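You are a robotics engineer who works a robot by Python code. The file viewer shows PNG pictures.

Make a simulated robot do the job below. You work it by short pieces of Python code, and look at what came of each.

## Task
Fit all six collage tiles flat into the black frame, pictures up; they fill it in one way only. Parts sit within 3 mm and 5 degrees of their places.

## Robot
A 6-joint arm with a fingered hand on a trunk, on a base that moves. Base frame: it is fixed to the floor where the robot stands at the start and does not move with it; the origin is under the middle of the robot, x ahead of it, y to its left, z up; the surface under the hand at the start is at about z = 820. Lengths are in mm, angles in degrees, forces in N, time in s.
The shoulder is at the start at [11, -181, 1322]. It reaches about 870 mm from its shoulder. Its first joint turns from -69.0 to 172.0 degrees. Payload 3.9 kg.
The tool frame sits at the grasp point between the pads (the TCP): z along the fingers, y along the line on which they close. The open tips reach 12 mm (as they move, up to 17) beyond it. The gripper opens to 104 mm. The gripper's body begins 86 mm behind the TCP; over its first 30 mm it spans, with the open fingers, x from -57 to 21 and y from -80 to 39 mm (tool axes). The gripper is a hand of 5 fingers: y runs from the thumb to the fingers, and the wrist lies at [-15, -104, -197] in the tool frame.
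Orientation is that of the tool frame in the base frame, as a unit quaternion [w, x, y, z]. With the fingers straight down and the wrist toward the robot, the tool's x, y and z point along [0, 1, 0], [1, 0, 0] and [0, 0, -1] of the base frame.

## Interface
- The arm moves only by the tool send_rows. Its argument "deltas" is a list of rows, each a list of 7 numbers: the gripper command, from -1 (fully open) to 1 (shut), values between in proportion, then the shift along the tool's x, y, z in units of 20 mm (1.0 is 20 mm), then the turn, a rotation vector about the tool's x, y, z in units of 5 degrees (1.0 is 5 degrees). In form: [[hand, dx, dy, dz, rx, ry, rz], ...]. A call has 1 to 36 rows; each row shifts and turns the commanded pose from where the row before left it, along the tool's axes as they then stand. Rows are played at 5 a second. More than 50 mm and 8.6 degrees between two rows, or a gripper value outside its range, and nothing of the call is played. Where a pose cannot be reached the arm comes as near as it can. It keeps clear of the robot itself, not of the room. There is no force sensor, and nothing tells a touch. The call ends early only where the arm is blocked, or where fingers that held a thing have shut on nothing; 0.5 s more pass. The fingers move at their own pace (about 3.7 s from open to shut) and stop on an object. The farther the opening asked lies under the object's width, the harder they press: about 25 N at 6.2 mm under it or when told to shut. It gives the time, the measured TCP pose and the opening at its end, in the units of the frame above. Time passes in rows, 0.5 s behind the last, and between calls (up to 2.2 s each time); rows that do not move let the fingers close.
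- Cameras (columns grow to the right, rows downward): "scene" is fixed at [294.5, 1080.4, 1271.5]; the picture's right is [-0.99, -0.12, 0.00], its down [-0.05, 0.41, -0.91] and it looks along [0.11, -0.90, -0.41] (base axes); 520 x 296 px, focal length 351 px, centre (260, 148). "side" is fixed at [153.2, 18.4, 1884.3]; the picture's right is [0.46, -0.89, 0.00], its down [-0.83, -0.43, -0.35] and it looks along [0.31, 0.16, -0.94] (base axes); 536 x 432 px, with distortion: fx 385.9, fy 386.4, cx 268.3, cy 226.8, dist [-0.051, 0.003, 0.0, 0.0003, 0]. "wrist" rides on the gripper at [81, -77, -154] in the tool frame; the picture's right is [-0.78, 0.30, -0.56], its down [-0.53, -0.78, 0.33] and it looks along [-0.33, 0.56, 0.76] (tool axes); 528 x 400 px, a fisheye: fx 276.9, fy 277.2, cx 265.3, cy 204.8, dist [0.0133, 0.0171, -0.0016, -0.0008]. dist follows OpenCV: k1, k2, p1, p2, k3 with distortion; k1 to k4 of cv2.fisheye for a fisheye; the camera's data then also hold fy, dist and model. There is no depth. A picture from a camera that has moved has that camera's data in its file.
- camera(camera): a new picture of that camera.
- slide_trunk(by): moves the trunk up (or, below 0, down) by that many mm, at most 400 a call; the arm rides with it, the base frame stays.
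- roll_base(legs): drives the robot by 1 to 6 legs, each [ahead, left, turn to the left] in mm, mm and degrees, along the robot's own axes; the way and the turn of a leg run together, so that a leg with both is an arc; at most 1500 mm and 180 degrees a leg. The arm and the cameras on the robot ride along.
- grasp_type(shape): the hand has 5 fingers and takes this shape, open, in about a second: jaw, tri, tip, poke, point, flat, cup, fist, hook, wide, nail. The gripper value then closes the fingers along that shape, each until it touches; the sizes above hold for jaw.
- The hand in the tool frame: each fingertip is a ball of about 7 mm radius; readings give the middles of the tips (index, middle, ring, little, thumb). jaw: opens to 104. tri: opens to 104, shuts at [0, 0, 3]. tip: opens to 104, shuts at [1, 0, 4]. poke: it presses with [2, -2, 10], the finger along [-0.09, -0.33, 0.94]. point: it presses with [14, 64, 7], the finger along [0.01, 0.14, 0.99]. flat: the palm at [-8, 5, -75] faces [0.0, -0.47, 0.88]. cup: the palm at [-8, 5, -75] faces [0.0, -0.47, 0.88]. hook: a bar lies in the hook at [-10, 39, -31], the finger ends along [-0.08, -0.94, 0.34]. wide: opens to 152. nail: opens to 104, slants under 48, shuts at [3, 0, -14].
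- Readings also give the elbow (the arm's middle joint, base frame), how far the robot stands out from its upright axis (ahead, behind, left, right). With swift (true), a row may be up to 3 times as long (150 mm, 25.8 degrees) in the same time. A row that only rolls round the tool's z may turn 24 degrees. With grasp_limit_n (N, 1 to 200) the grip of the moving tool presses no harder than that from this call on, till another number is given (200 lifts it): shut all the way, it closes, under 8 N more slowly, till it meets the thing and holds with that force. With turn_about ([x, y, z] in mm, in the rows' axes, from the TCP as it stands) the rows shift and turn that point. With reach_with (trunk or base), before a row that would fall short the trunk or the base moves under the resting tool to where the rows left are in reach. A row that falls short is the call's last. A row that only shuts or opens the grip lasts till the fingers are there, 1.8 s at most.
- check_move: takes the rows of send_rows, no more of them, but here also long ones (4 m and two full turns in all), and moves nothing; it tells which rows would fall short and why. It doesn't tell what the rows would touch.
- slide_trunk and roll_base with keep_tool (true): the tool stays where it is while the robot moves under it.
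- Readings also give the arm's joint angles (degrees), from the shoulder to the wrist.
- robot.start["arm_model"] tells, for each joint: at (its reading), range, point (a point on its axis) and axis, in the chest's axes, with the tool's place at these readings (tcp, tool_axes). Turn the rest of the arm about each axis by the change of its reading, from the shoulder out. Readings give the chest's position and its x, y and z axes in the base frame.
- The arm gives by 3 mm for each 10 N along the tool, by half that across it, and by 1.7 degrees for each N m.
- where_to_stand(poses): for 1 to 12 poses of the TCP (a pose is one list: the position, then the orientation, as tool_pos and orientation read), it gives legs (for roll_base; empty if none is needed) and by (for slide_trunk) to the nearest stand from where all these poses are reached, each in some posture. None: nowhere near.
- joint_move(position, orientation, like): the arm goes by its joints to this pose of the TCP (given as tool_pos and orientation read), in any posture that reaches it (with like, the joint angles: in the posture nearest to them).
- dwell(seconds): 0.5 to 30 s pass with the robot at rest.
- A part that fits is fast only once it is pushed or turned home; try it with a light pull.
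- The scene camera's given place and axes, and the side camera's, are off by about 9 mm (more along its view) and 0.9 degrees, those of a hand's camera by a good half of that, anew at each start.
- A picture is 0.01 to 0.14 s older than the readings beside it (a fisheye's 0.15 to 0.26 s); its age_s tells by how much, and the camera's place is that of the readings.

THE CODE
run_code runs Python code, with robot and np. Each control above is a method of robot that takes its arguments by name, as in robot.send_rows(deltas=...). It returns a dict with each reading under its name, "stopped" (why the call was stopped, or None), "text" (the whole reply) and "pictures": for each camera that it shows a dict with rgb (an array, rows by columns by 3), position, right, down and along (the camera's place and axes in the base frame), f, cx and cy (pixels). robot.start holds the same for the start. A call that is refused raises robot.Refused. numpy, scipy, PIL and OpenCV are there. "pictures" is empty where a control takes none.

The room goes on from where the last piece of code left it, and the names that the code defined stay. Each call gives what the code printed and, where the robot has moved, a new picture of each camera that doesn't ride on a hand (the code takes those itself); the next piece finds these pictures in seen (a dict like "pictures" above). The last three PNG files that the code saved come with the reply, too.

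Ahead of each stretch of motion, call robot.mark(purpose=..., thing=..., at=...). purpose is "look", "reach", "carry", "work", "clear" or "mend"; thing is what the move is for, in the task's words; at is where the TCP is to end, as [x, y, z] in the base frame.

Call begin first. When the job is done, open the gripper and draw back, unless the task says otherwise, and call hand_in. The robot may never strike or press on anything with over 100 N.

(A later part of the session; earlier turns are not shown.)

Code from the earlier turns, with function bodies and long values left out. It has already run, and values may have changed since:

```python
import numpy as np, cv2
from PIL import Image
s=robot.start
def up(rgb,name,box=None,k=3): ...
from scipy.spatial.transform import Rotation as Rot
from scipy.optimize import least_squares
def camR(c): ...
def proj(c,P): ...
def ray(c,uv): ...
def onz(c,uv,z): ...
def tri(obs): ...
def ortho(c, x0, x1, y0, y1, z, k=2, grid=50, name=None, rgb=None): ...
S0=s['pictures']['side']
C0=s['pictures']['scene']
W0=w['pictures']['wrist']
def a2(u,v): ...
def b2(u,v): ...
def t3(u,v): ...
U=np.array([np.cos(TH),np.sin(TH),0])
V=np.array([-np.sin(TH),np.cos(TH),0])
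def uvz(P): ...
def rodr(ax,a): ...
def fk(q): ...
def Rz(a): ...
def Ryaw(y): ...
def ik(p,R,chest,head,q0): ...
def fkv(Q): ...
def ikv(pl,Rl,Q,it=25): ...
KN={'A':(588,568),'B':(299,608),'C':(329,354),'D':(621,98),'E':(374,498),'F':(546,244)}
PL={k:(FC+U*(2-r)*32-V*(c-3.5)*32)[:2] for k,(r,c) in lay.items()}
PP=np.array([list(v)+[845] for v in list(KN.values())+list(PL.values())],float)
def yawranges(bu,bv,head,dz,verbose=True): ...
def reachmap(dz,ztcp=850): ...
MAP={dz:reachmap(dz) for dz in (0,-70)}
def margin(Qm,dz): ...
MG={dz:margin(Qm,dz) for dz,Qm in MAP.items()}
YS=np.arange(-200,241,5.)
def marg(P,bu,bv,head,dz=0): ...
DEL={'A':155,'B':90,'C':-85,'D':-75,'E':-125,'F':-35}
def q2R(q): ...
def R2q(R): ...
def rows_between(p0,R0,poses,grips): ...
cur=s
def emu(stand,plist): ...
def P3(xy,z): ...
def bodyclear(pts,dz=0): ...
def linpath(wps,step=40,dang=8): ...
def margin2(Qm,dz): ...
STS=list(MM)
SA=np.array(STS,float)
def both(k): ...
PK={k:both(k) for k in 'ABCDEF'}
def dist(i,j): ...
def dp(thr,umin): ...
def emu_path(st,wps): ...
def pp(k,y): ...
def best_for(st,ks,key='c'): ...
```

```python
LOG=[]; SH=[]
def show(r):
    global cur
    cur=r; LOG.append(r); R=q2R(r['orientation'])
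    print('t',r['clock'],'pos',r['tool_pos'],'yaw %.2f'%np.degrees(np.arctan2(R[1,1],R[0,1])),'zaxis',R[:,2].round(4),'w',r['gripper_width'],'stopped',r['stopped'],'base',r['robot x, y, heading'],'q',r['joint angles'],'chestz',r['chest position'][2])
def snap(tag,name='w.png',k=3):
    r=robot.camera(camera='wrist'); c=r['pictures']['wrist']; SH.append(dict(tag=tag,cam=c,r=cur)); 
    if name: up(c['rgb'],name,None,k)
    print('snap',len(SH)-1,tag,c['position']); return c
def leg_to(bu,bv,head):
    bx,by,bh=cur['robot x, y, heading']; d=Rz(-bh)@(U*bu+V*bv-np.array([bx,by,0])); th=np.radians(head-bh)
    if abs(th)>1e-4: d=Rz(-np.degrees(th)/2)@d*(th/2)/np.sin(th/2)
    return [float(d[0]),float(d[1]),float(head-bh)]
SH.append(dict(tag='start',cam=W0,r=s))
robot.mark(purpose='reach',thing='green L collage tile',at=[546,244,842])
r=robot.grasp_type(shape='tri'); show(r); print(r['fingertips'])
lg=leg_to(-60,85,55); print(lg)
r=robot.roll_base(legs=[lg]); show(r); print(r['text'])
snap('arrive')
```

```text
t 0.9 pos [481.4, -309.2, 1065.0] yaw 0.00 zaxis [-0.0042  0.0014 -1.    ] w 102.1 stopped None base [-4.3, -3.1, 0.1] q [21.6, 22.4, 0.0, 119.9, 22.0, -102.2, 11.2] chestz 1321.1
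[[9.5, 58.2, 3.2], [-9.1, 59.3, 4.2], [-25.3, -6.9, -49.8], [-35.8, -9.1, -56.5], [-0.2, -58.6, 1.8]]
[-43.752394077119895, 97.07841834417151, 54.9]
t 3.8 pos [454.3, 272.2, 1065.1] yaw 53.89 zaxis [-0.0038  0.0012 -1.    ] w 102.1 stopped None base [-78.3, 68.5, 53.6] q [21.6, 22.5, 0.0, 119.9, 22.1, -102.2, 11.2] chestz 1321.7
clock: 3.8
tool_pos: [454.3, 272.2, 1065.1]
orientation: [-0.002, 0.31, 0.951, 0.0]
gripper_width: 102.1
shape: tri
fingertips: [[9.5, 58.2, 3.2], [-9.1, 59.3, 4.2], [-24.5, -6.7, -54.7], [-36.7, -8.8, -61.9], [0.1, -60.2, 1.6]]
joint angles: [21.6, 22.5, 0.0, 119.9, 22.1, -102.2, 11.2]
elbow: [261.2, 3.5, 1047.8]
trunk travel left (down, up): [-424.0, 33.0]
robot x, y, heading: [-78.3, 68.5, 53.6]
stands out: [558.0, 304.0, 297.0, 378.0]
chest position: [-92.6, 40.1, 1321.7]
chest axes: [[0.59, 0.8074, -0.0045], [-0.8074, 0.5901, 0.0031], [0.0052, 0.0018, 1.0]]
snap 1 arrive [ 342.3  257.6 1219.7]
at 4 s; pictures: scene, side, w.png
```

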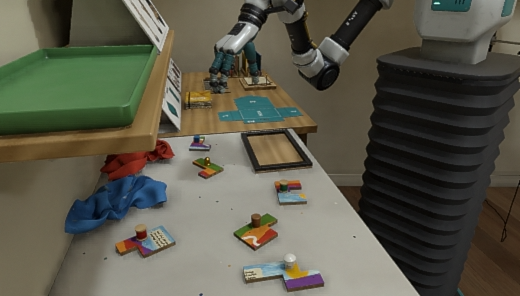

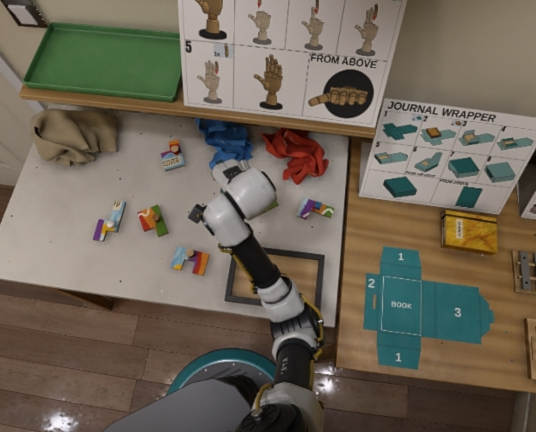

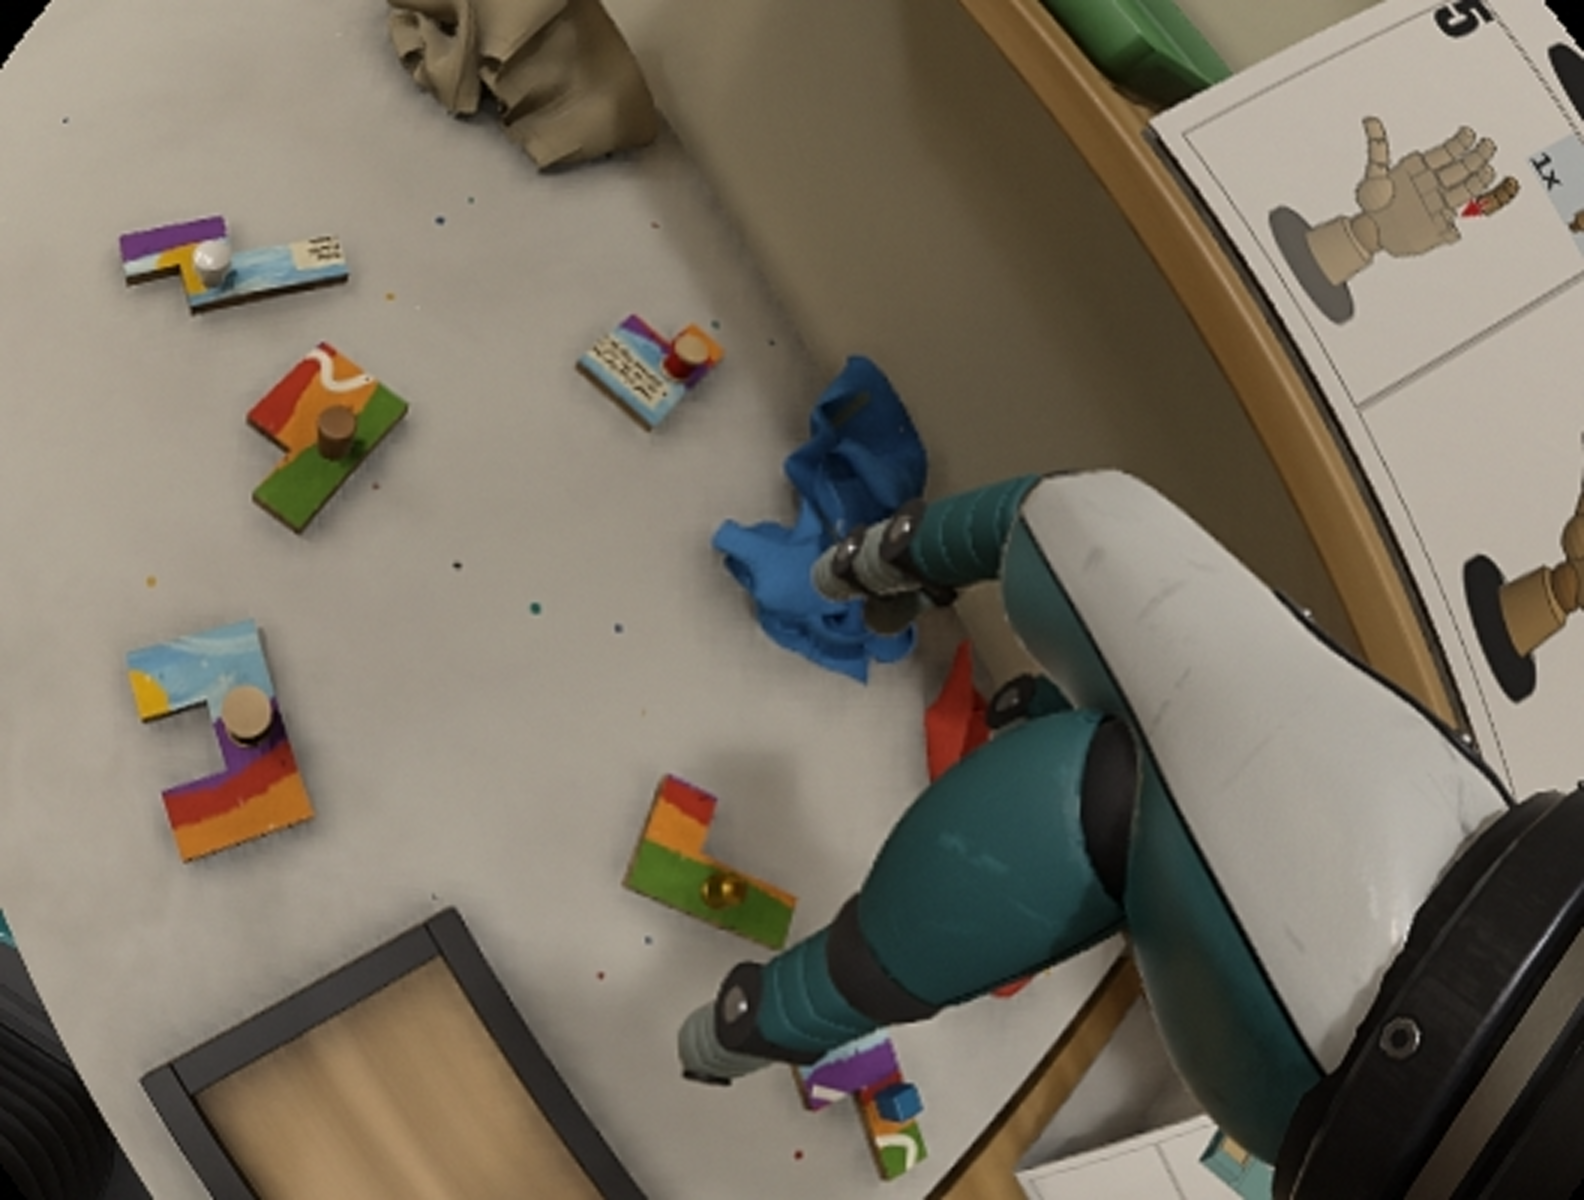

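```python
c=snap('arrive2',None)
print('diff',np.abs(c['rgb'].astype(int)-SH[1]['cam']['rgb']).mean())
print(tri([(S0,a2(958,428)),(C0,b2(586,246)),(c,t3(724,888))]))
def G(w): return float(np.clip(1-w/52,-1,1))
def yaw_of(R): return np.degrees(np.arctan2(R[1,1]-R[0,0],R[0,1]+R[1,0]))
from scipy.interpolate import CubicSpline, PchipInterpolator
CMD=dict(p=np.array(cur['tool_pos'],float),R=q2R(cur['orientation']),w=104.)
def resync():
    CMD['p']=np.array(cur['tool_pos'],float);CMD['R']=q2R(cur['orientation'])
def plan(wps,vmax=38,wmax=7.5,nmin=2):
    # wps: list of (xyz,yaw,width); smooth path from the commanded pose
    y0=yaw_of(CMD['R']); y0+=360*np.round((wps[0][1]-y0)/360)
    K=np.array([list(CMD['p'])+[y0,CMD['w']]]+[list(p)+[y,w] for p,y,w in wps],float)
    seg=np.maximum(np.maximum(np.linalg.norm(np.diff(K[:,:3],axis=0),axis=1)/vmax,np.abs(np.diff(K[:,3]))/wmax),1e-3)
    sp=PchipInterpolator(np.r_[0,np.cumsum(seg)],K); X=sp(np.linspace(0,seg.sum(),600))
    ds=np.maximum(np.maximum(np.linalg.norm(np.diff(X[:,:3],axis=0),axis=1)/vmax,np.abs(np.diff(X[:,3]))/wmax),1e-9); S=np.r_[0,np.cumsum(ds)]
    n=nmin
    while True:
        i=np.arange(n); v=np.minimum(1,np.minimum((i+1)/2.5,(n-i)/3.0))
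        if v.sum()>=S[-1]: break
        n+=1
    t=np.cumsum(v)/v.sum()*S[-1]
    return np.stack([np.interp(t,S,X[:,j]) for j in range(5)],1)
def go(wps,vmax=38,wmax=7.5,nmin=2,dry=False,tilt=None,**kw):
    X=plan(wps,vmax,wmax,nmin); n=len(X)
    t0=Rot.from_matrix(Ryaw(yaw_of(CMD['R'])).T@CMD['R']).as_rotvec(); t1=np.zeros(3) if tilt is None else np.asarray(tilt)
    poses=[(x[:3],Ryaw(x[3])@Rot.from_rotvec(t0+(t1-t0)*(i+1)/n).as_matrix()) for i,x in enumerate(X)]
    rows=rows_between(CMD['p'],CMD['R'],poses,[G(x[4]) for x in X])
    txt=robot.check_move(deltas=rows)['text'].split('\n')[0]
    if dry or not txt.startswith('every row'):
        print(n,'rows;',txt); 
        if dry: print(X.round(1))
        return None
    r=robot.send_rows(deltas=rows,**kw); CMD.update(p=poses[-1][0].copy(),R=poses[-1][1],w=X[-1,4]); show(r)
    print(n,'rows; cmd',CMD['p'].round(2),'err',(np.array(r['tool_pos'])-CMD['p']).round(2)); return r
robot.mark(purpose='reach',thing='green L collage tile',at=[546,244,842])
r=go([((545,244,890),20,50)])
print(r['fingertips'],list(r['pictures']))
snap('hoverF');
```

```text
snap 2 arrive2 [ 342.3  257.6 1219.7]
diff 4.731731376262626
(array([547.16334482, 241.08635332, 847.99291336]), [array([1.02, 0.51]), array([-0.15, -0.48]), array([-1.06, -2.29])])
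t 6.6 pos [542.9, 243.8, 891.4] yaw 19.70 zaxis [ 5.0e-04 -2.8e-03 -1.0e+00] w 49.6 stopped None base [-78.3, 68.5, 53.6] q [15.1, 17.2, 0.0, 89.0, -3.6, -72.9, 34.3] chestz 1321.7
8 rows; cmd [545. 244. 890.] err [-2.1 -0.2  1.4]
[[8.2, 32.2, 4.0], [-9.6, 32.3, 3.1], [-24.5, -7.5, -55.8], [-35.9, -8.0, -62.6], [0.0, -33.8, 3.1]] []
snap 3 hoverF [ 441.9  293.8 1046. ]
at 7 s; pictures: scene, side, w.png
```

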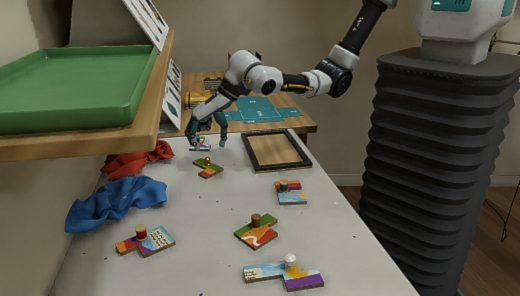

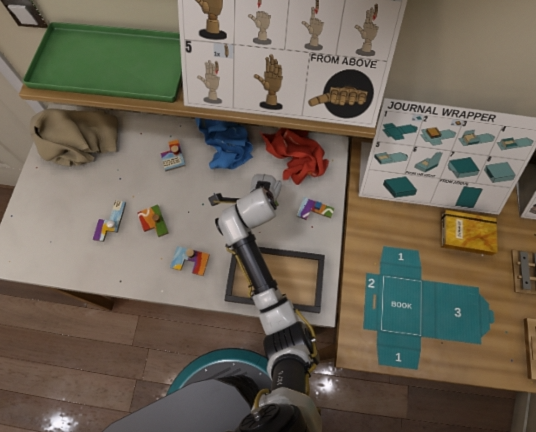

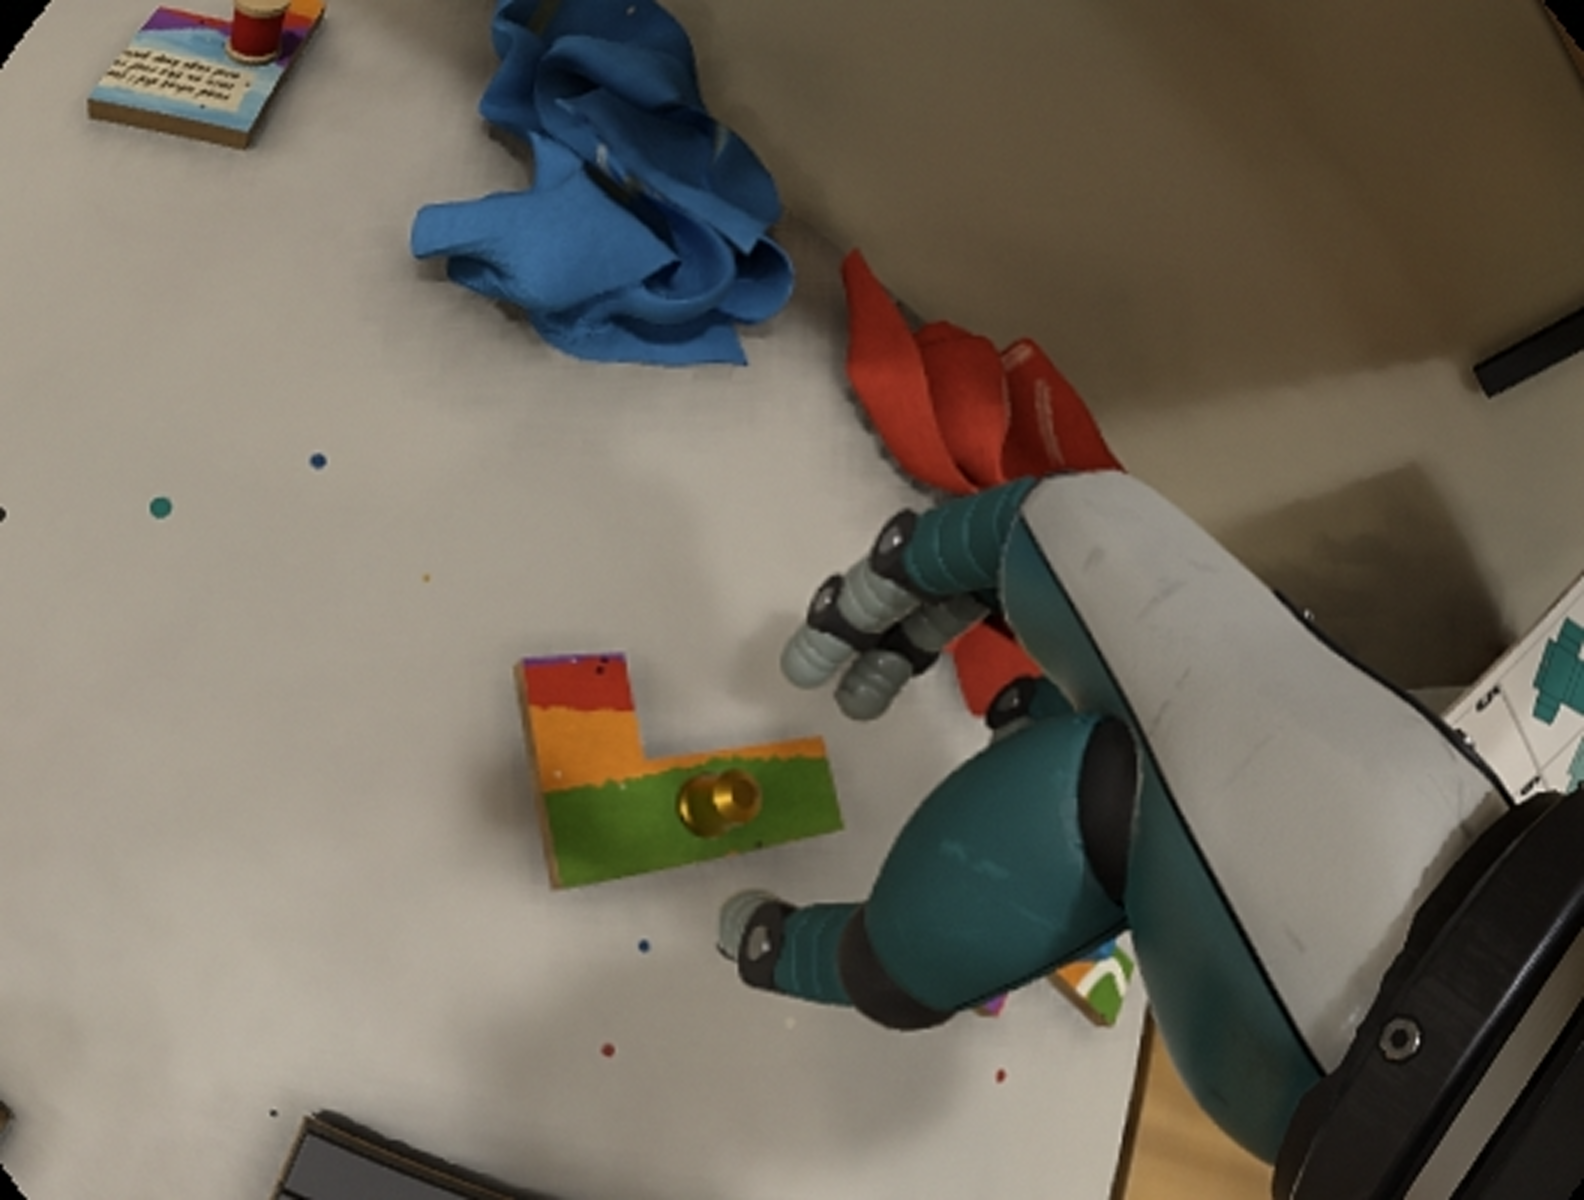

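```python
c=snap('hoverF2',None)
def avgshot(tag,n=4):
    cs=[robot.camera(camera='wrist')['pictures']['wrist'] for i in range(n)]
    c=dict(cs[-1]); c['rgbf']=np.mean([a['rgb'].astype(np.float32) for a in cs],0); c['rgb']=np.round(c['rgbf']).astype(np.uint8)
    print('cam pos',[tuple(a['position']) for a in (cs[0],cs[-1])],'diff',np.abs(cs[0]['rgb'].astype(int)-cs[-1]['rgb']).mean().round(2))
    return c
c4=avgshot('x')
up(c4['rgb'],'a.png',(160,170,330,340),8)
up(c4['rgb'],'b.png',(70,340,200,400),8)
up(SH[2]['cam']['rgb'],'c.png',(30,190,280,400),6)
Rt=q2R(cur['orientation']); print(Rt.T@(c['position']-np.array(cur['tool_pos'])),camR(c)@Rt)
```

```text
snap 4 hoverF2 [ 441.9  293.8 1046. ]
cam pos [(np.float64(441.9), np.float64(293.8), np.float64(1046.0)), (np.float64(441.9), np.float64(293.8), np.float64(1046.0))] diff 0.86
[  80.68504529  -78.31292614 -154.78749648] [[-0.77632051  0.2957393  -0.55665494]
 [-0.53455837 -0.77685748  0.3327759 ]
 [-0.33402665  0.55590532  0.76118032]]
at 7 s; pictures: a.png, b.png, c.png
```

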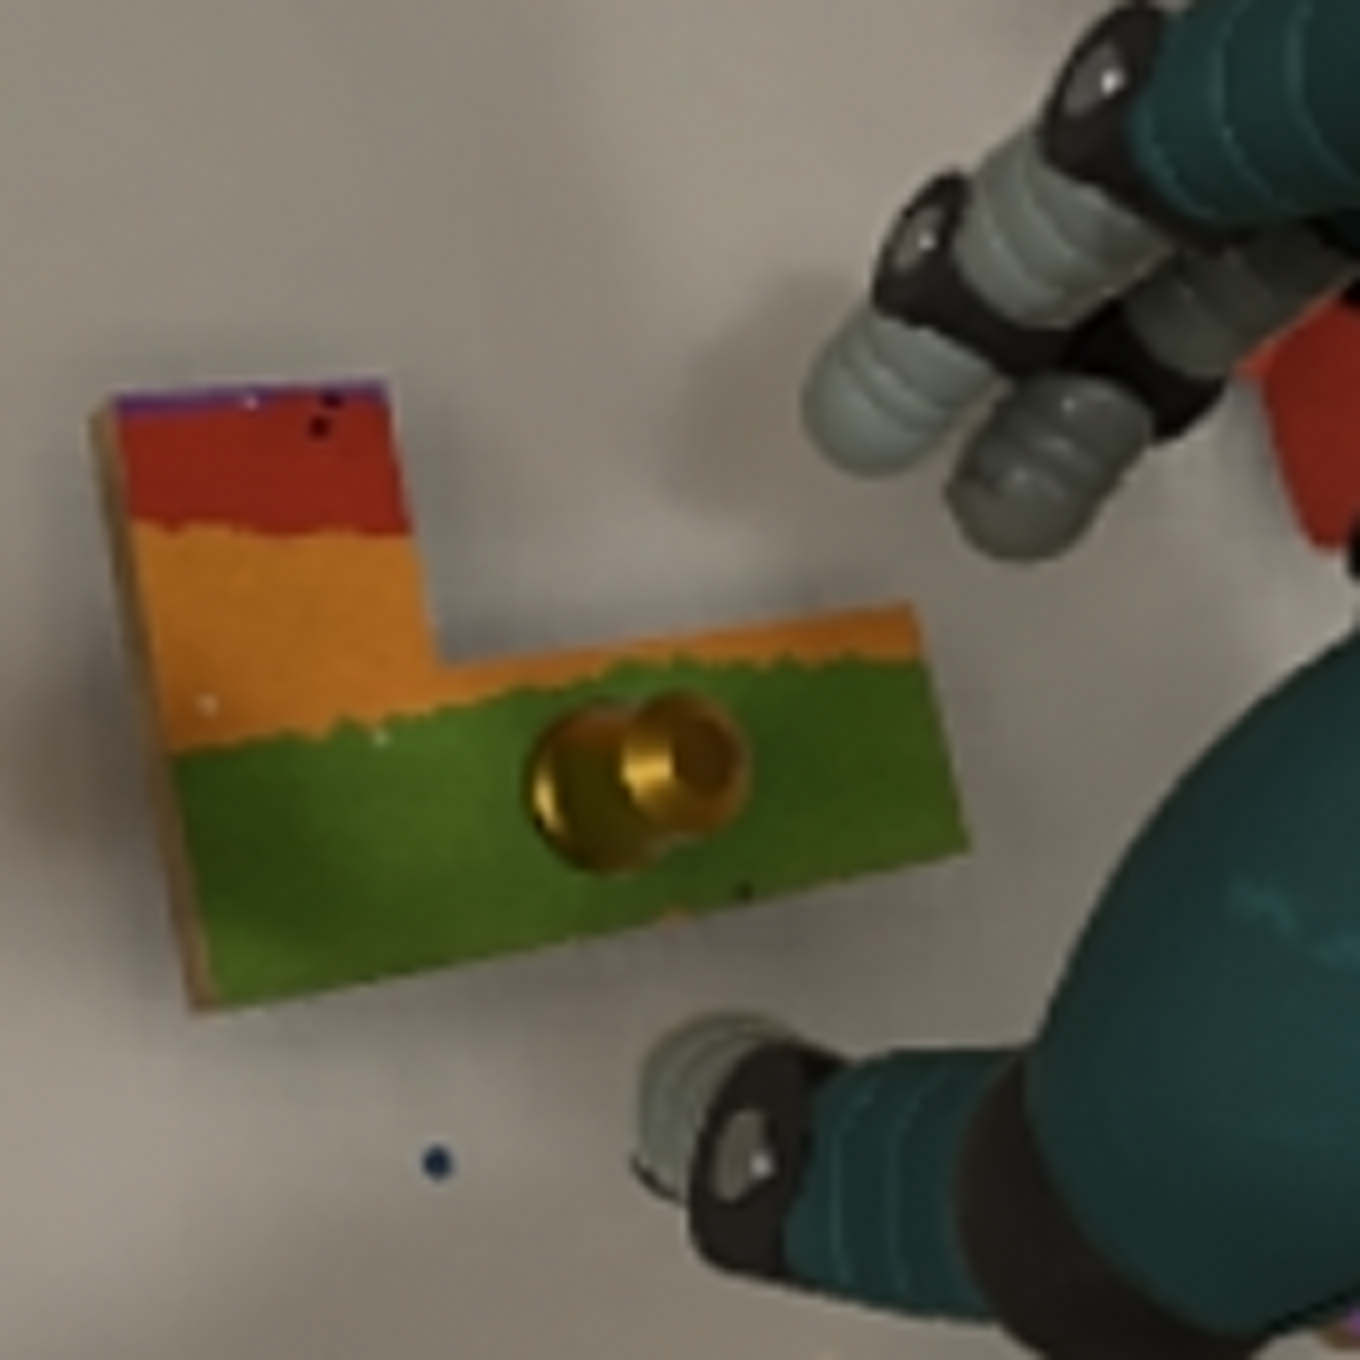

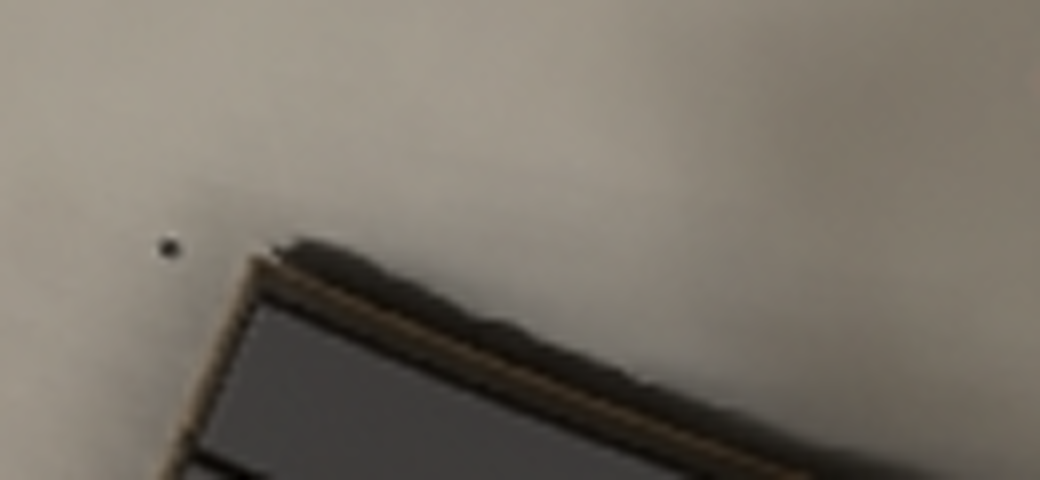

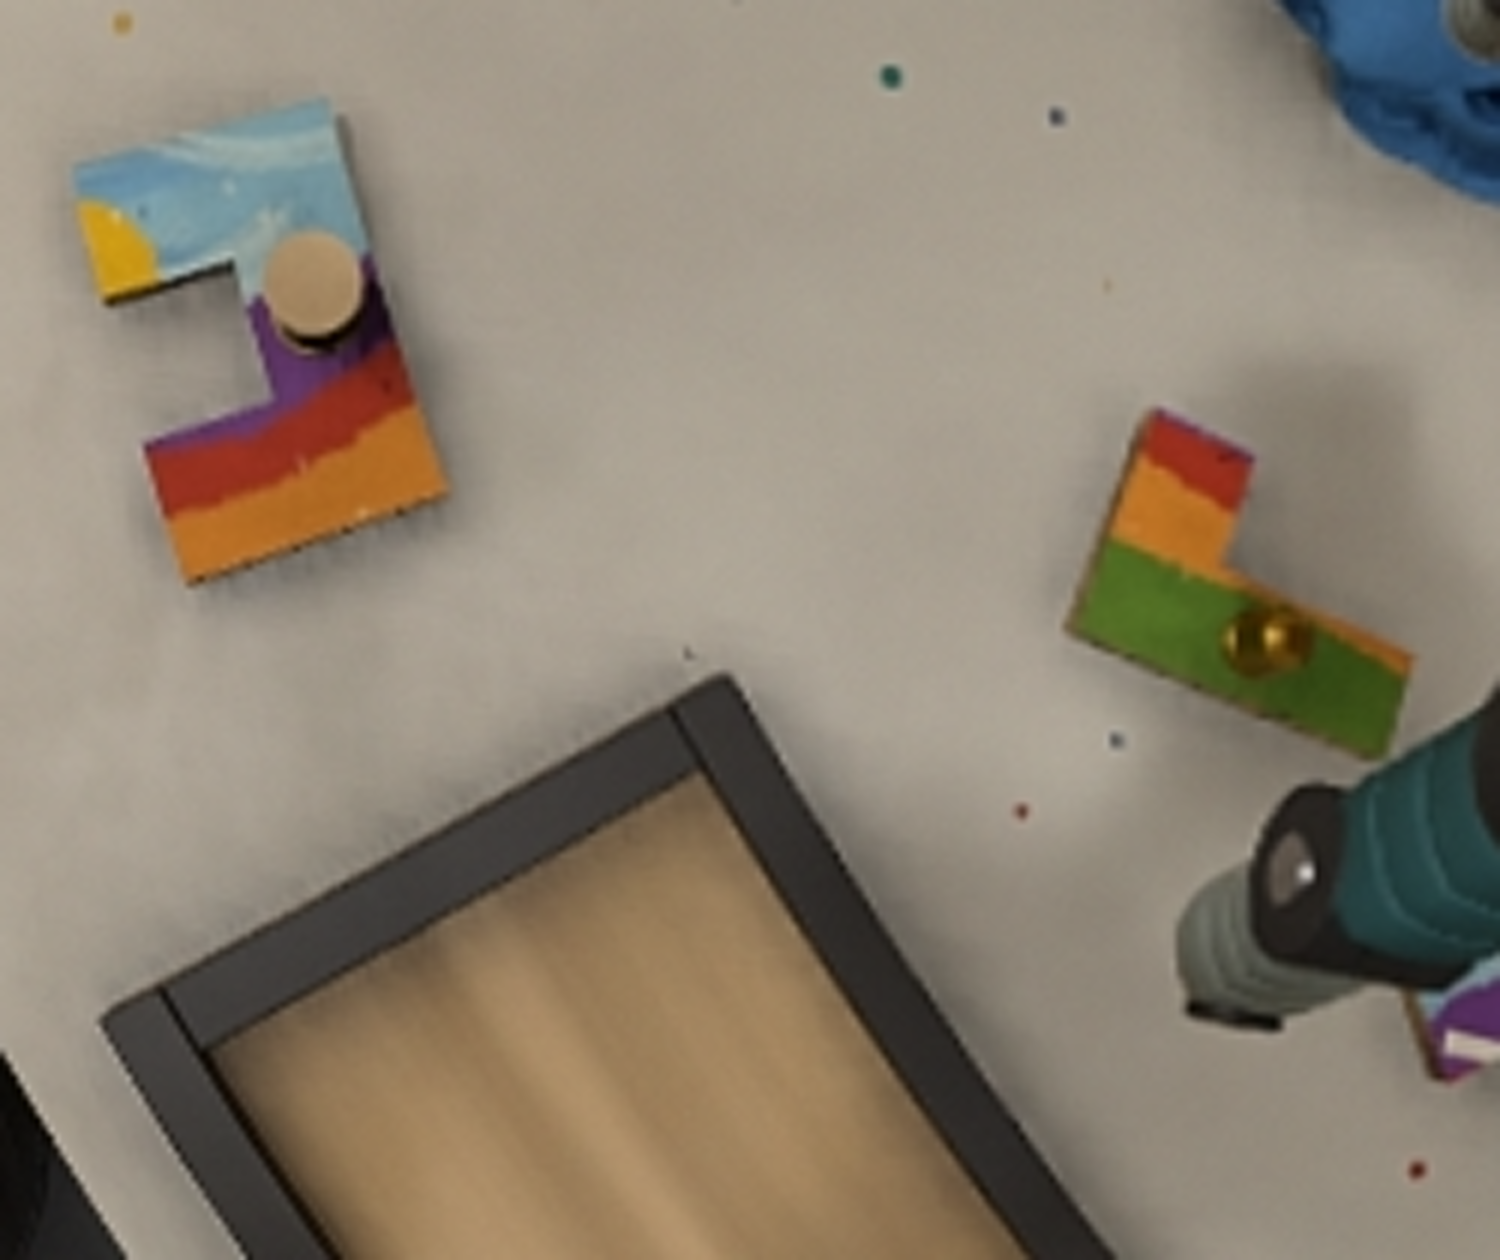

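```python
from scipy.ndimage import gaussian_filter1d
from scipy.sparse import lil_matrix
for h in SH:
    Rt=q2R(h['r']['orientation']); print(h['tag'],(Rt.T@(h['cam']['position']-np.array(h['r']['tool_pos']))).round(2))
# outlines (col,row) , listed counter-clockwise as seen from above with row 0 at the top
POLY={'A':[(0,0),(0,3),(1,3),(1,2),(2,2),(2,0)],
'B':[(2,0),(2,1),(4,1),(4,2),(6,2),(6,1),(5,1),(5,0)],
'C':[(5,0),(5,1),(6,1),(6,2),(5,2),(5,3),(7,3),(7,0)],
'D':[(2,1),(2,2),(3,2),(3,4),(4,4),(4,1)],
'E':[(0,3),(0,4),(3,4),(3,2),(1,2),(1,3)],
'F':[(4,2),(4,4),(7,4),(7,3),(5,3),(5,2)]}
REF={'A':(.5,1.5),'B':(4.5,.5),'C':(6.5,1.5),'D':(3.5,2.5),'E':(1.5,3.5),'F':(5.5,3.5)}
def outline(k,cell,ins):
    P=(np.array(POLY[k],float)-REF[k])*[cell,-cell]; d=np.roll(P,-1,0)-P; d/=np.linalg.norm(d,axis=1,keepdims=True)
    nrm=np.c_[d[:,1],-d[:,0]]; return P-ins*(nrm+np.roll(nrm,1,0)),nrm
def rect(w,h):
    return np.array([[-w,-h],[w,-h],[w,h],[-w,h]])/2,np.array([[0,-1],[1,0],[0,1],[-1,0.]])
def adj(c,d):
    R=camR(c); o=dict(c); o['position']=np.asarray(c['position'])+d[:3]@R
    R2=Rot.from_rotvec(np.radians(d[3:6])).as_matrix().T@R; o['right'],o['down'],o['along']=R2; return o
def blob(rgb,uv,r):
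    uv=np.array(uv,float); H,W=rgb.shape[:2]
    for it in range(4):
        x0,y0=int(round(uv[0])),int(round(uv[1])); m=int(r+3)
        if x0-m<0 or y0-m<0 or x0+m>=W or y0+m>=H: return None
        p=rgb[y0-m:y0+m+1,x0-m:x0+m+1].astype(float); yy,xx=np.mgrid[y0-m:y0+m+1,x0-m:x0+m+1]; rr=np.hypot(xx-uv[0],yy-uv[1])
        ring=(rr>r+.5)&(rr<r+3); bg=np.median(p[ring],0); d=np.linalg.norm(p-bg,axis=2); pk=d[rr<=r].max()
        wt=np.maximum(d-.25*pk,0)*(rr<=r+.5)
        if pk<18: return None
        uv=np.array([(wt*xx).sum(),(wt*yy).sum()])/wt.sum()
    if d[ring].max()>0.5*pk: return None
    return uv
VIEW={'S0':dict(cam=S0,kind='side'),'C0':dict(cam=C0,kind='scene'),'w0':dict(cam=W0,kind='wrist',r=s),'w1':dict(cam=SH[2]['cam'],kind='wrist',r=SH[2]['r']),'w2':dict(cam=c4,kind='wrist',r=cur)}
sp1=[(618,628),(535,608),(457,565),(151,581),(390,296),(440,220),(715,324),(798,1155),(601,975),(648,940),(376,486),(65,120),(655,225),(772,342),(471,200),(434,897),(643,712)]
SP=[onz(VIEW['w1']['cam'],t3(*a),821)[:2] for a in sp1]
SP.append(np.array([204.2,376.7]));SP.append(onz(S0,a2(252,806),822)[:2]);SP.append(onz(S0,a2(1313,201),822)[:2]);SP.append(onz(c4,t3(790,1022),821)[:2])
for n,v in VIEW.items():
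    im=cv2.resize(v['cam']['rgb'],None,fx=2,fy=2,interpolation=cv2.INTER_CUBIC)
    for i,p in enumerate(SP):
        u=proj(v['cam'],P3(p,821))*2+.5
        if np.abs(u).max()<3000: cv2.circle(im,tuple(u.round().astype(int).tolist()),6,(255,0,0),1); cv2.putText(im,str(i),tuple((u+6).astype(int).tolist()),0,.4,(255,255,0))
    v['dbg']=im
Image.fromarray(np.vstack([VIEW['w0']['dbg'],VIEW['w2']['dbg']])).save('a.png');Image.fromarray(VIEW['S0']['dbg']).save('b.png');Image.fromarray(VIEW['C0']['dbg']).save('c.png')
Rt=q2R(cur['orientation'])
for f_ in cur['fingertips']: 
    u=proj(c4,np.array(cur['tool_pos'])+Rt@f_); print(f_,u,((u+.5-[160,170])*8-.5).round())
```

```text
start [  81.12  -78.32 -154.37]
arrive [  82.47  -77.99 -154.19]
arrive2 [  82.47  -77.99 -154.19]
hoverF [  80.69  -78.31 -154.79]
hoverF2 [  80.69  -78.31 -154.79]
[8.2, 32.2, 4.0] [266.0571138  212.49658604] [852. 343.]
[-9.6, 32.3, 3.1] [284.73392417 224.20206224] [1001.  437.]
[-24.5, -7.5, -55.8] [349.15977866 265.17089525] [1517.  765.]
[-35.9, -8.0, -62.6] [370.12788033 271.93759302] [1685.  819.]
[0.0, -33.8, 3.1] [246.58320796 299.50214681] [ 696. 1040.]
at 7 s; pictures: a.png, b.png, c.png
```

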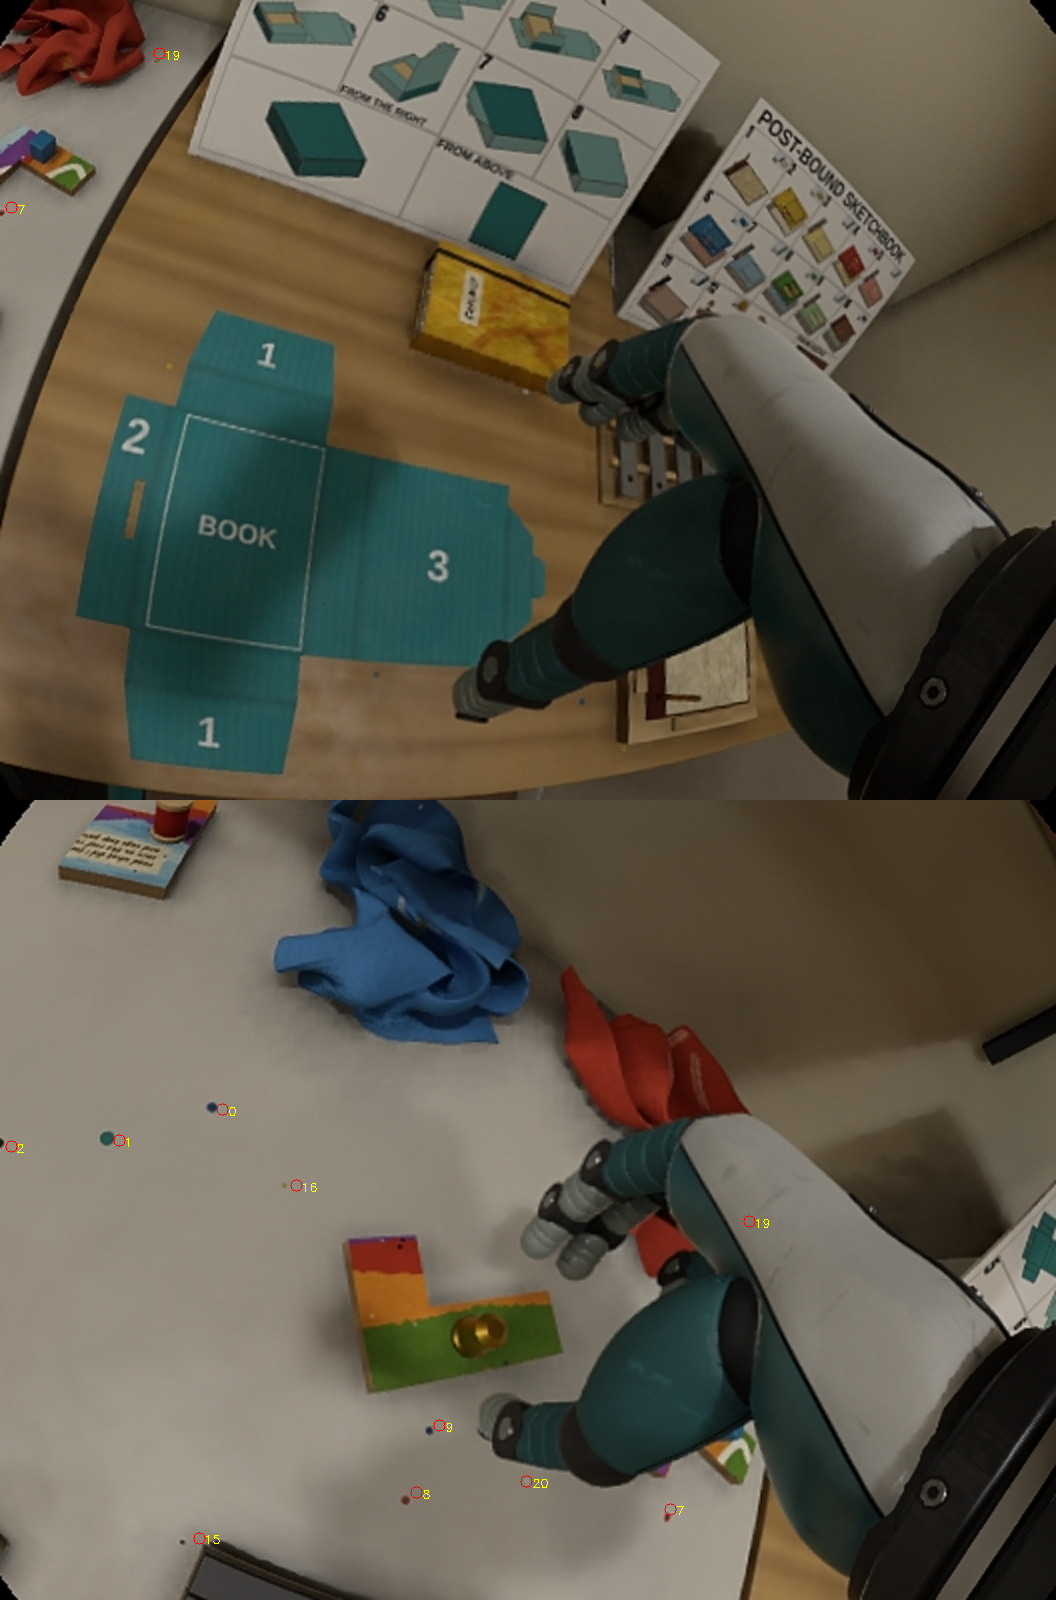

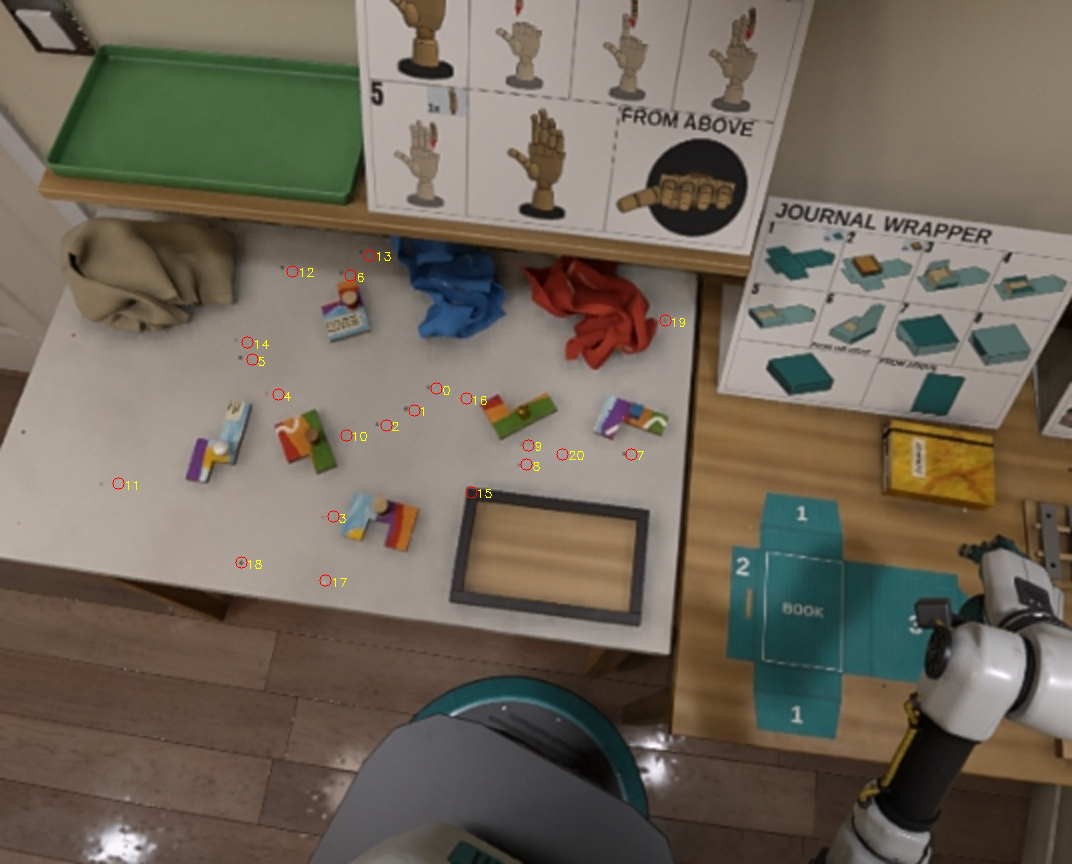

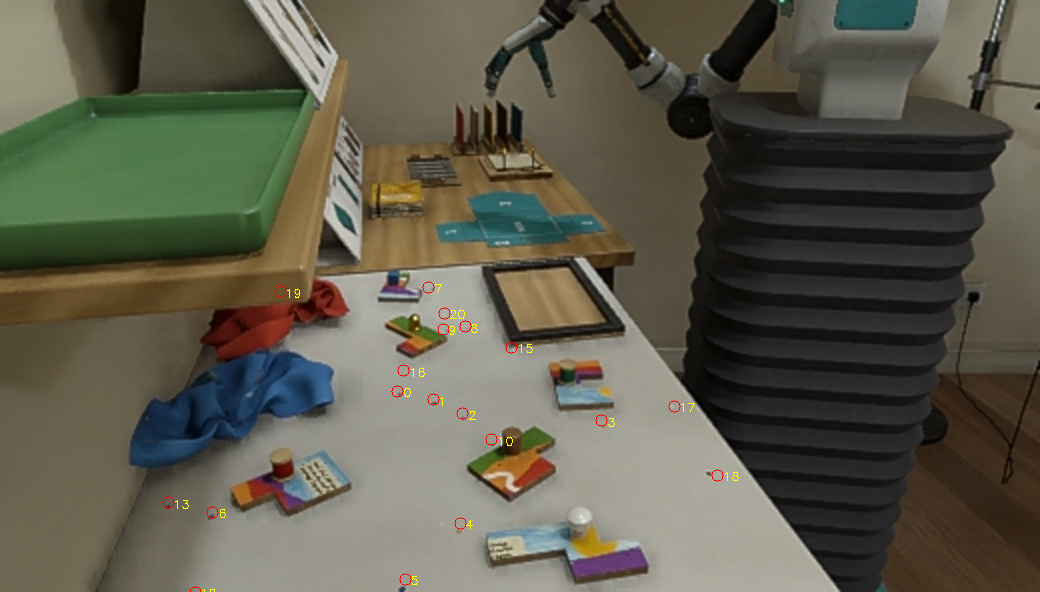

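```python
PAR={};PRI={};BL={}
def addp(n,v,sig=None):
    PAR[n]=np.atleast_1d(np.array(v,float)); PRI[n]=(PAR[n].copy(),np.broadcast_to(np.array(1e3 if sig is None else sig,float),PAR[n].shape).copy())
def solve(free=None,blocks=None,it=8,verbose=False):
    bl=[b for n,b in BL.items() if blocks is None or blocks(n)]
    if free is None: free=list(PAR)
    off={};n=0
    for k in free: off[k]=n;n+=len(PAR[k])
    bl=[b for b in bl if any(d in off for d in b[0])]
    for _ in range(it):
        H=np.zeros((n,n));gv=np.zeros(n)
        for k in free:
            i=np.arange(off[k],off[k]+len(PAR[k])); wv=1/PRI[k][1]**2; H[i,i]+=wv; gv[i]+=wv*(PAR[k]-PRI[k][0])
        for deps,f,sig,rob in bl:
            r=f(); cols=[];idx=[]
            if not len(r): continue
            for d in deps:
                if d not in off: continue
                for j in range(len(PAR[d])):
                    PAR[d][j]+=1e-3; cols.append((f()-r)/1e-3); PAR[d][j]-=1e-3; idx.append(off[d]+j)
            J=np.array(cols).T; wv=1/(1+(r/rob)**2)/sig**2
            H[np.ix_(idx,idx)]+=J.T@(J*wv[:,None]); gv[idx]+=J.T@(r*wv)
        dx=-np.linalg.solve(H,gv)
        for k in free: PAR[k]+=dx[off[k]:off[k]+len(PAR[k])]
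        if np.abs(dx).max()<3e-3: break
    C=np.sqrt(np.diag(np.linalg.inv(H))); return {k:C[off[k]:off[k]+len(PAR[k])] for k in free}
def vcam(n):
    v=VIEW[n]; 
    if 'R' not in v: v['R']=camR(v['cam'])
    c=dict(v['cam']); R=v['R']; p=np.asarray(c['position'],float)
    d=PAR['v'+n]; Rw=Rot.from_rotvec(np.radians(d[3:])).as_matrix(); R=R@Rw.T; p=p+d[:3]
    if v['kind']=='wrist':
        d=PAR['he']; p=p+d[:3]@R; R=Rot.from_rotvec(np.radians(d[3:])).as_matrix().T@R
    c['position']=p; c['right'],c['down'],c['along']=R; c['Rm']=R; return c
_camR=camR
def camR(c): return c['Rm'] if 'Rm' in c else _camR(c)
def vdeps(n): return ['v'+n]+(['he'] if VIEW[n]['kind']=='wrist' else [])
addp('he',np.zeros(6),[4,4,5,.6,.6,.6]); addp('zt',821,5); addp('th',8,2); addp('cell',32,2); addp('ins',.5,1)
for n,v in VIEW.items(): addp('v'+n,np.zeros(6),[.5]*3+[.12]*3 if v['kind']=='wrist' else [10]*3+[1]*3)
for i,p in enumerate(SP): addp('sp%d'%i,p)
def add_speck(n,i,uv,sig=.25): BL['sp',n,i]=(vdeps(n)+['zt','sp%d'%i],lambda:proj(vcam(n),P3(PAR['sp%d'%i],PAR['zt'][0]))-uv,sig,ROB[0])
ROB=[50]
man={'w1':{i:t3(*a) for i,a in enumerate(sp1)},
'w2':{0:t3(318,461),1:t3(161,508),16:t3(426,578),9:t3(644,946),8:t3(608,1050),15:t3(273,1113),7:t3(1001,1076),20:t3(790,1022)},
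'S0':{0:a2(721,368),1:a2(664,421),2:a2(593,461),3:a2(457,693),17:a2(461,855),4:a2(317,383),5:a2(251,293),6:a2(504,80),7:a2(1210,534),8:a2(949,562),18:a2(252,806),19:a2(1313,201),12:a2(355,68),13:a2(552,30)},
'C0':{0:b2(549,436),1:b2(636,457),2:b2(709,495),3:b2(1059,516),17:b2(1230,465),4:b2(696,779),6:b2(77,742),7:b2(632,172),8:b2(721,271),18:t3(1063,710),13:t3(252,760)},
'w0':{7:np.array([.7,106.2]),19:np.array([78,30.])}}
for n,d in man.items():
    for i,uv in d.items():
        b=blob(VIEW[n]['cam']['rgb'],uv,4.5 if n=='w2' else 2.5)
        add_speck(n,i,uv if b is None else b,.7 if b is None else .25)
# camera in the tool frame (nominal) and finger-tip balls
RCT=np.mean([_camR(h['cam'])@q2R(h['r']['orientation']) for h in (SH[0],SH[1],SH[3])],0); u_,_,v_=np.linalg.svd(RCT); RCT=u_@v_
PCT=np.array([81.1,-77.5,-154.3])
def toolcam():
    c=dict(W0); d=PAR['he']; c['position']=PCT+d[:3]@RCT; c['Rm']=Rot.from_rotvec(np.radians(d[3:])).as_matrix().T@RCT; return c
def edge_search(img,uv,nv,rng_,sm=.6):
    t=np.arange(-rng_-2,rng_+2.01,.25); X=uv[:,None]+nv[:,None]*t[None,:,None]
    pr=cv2.remap(img,X[...,0].astype(np.float32),X[...,1].astype(np.float32),cv2.INTER_CUBIC,borderMode=cv2.BORDER_REPLICATE)
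    gm=np.linalg.norm(gaussian_filter1d(pr,sm/.25,axis=1,order=1),axis=2)*4
    pk=np.zeros_like(gm,bool); pk[:,1:-1]=(gm[:,1:-1]>gm[:,:-2])&(gm[:,1:-1]>=gm[:,2:]); pk&=(np.abs(t)<=rng_)
    sc=gm*pk*np.exp(-.5*(t/rng_)**2); j=np.clip(sc.argmax(1),1,len(t)-2); i=np.arange(len(uv))
    a,b,c_=gm[i,j-1],gm[i,j],gm[i,j+1]; tt=t[j]+.25*.5*(a-c_)/np.minimum(a-2*b+c_,-1e-6)
    return uv+nv*tt[:,None],np.where(sc.max(1)>0,b,0)
def imgf(n):
    c=VIEW[n]['cam']; return c['rgbf'] if 'rgbf' in c else c['rgb'].astype(np.float32)
def circfit(img,c0,r0,a0,a1):
    a=np.radians(np.linspace(a0,a1,30)); nv=np.c_[np.cos(a),np.sin(a)]; x=np.r_[c0,r0]
    for rg in (2.5,1.5):
        e,st=edge_search(img,x[:2]+x[2]*nv,nv,rg); ok=st>3
        x=least_squares(lambda x:np.linalg.norm(e[ok]-x[:2],axis=1)-x[2],x,loss='cauchy',f_scale=.3).x
    return x
def z8(u,v): return np.array([160+(u+.5)/8-.5,170+(v+.5)/8-.5])
for j,(c0,r0) in enumerate([(z8(873,403),9),(z8(1020,490),9)]):
    x=circfit(imgf('w2'),c0,r0,40,205); tip=np.array(cur['fingertips'][j]); print(x,'r mm',x[2]/277*np.linalg.norm(tip-PCT))
    BL['tip','w2',j]=(['he'],lambda tip=tip,x=x:proj(toolcam(),tip)-x[:2],1.0,50)
sd=solve(it=15)
np.set_printoptions(suppress=True,linewidth=160)
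def rep(*ks):
    for k in ks: print(k,PAR[k].round(2),'+-',sd[k].round(2) if k in sd else '')
rep('he','zt',*['v'+n for n in VIEW])
for n,b in BL.items(): 
    r=b[1]()
    if np.abs(r).max()>.5 or n[0]=='tip': print(n,r.round(2))
```

```text
[268.9631956  219.98420628   9.33485702] r mm 6.939827462452598
[287.33123963 230.83599995   9.23108318] r mm 7.073843199940564
he [-0.22 -2.81  1.42  0.52 -0.39  0.29] +- [0.81 0.85 2.22 0.2  0.17 0.14]
zt [824.17] +- [2.16]
vS0 [  4.68   4.1  -18.8   -0.03  -0.15  -0.15] +- [6.18 5.16 3.9  0.27 0.32 0.21]
vC0 [-5.28 -4.38  7.96  0.32  0.17  0.64] +- [3.64 3.33 2.78 0.11 0.14 0.2 ]
vw0 [-0.03  0.06  0.05  0.04  0.01  0.  ] +- [0.5  0.49 0.5  0.11 0.11 0.12]
vw1 [-0.05  0.07  0.42  0.06 -0.01 -0.13] +- [0.47 0.48 0.46 0.11 0.1  0.09]
vw2 [ 0.08 -0.13 -0.47 -0.05  0.02  0.13] +- [0.46 0.48 0.45 0.1  0.11 0.09]
('tip', 'w2', 0) [-0.27 -0.39]
('tip', 'w2', 1) [0.24 0.33]
at 7 s; pictures: none, as the robot has not moved
```

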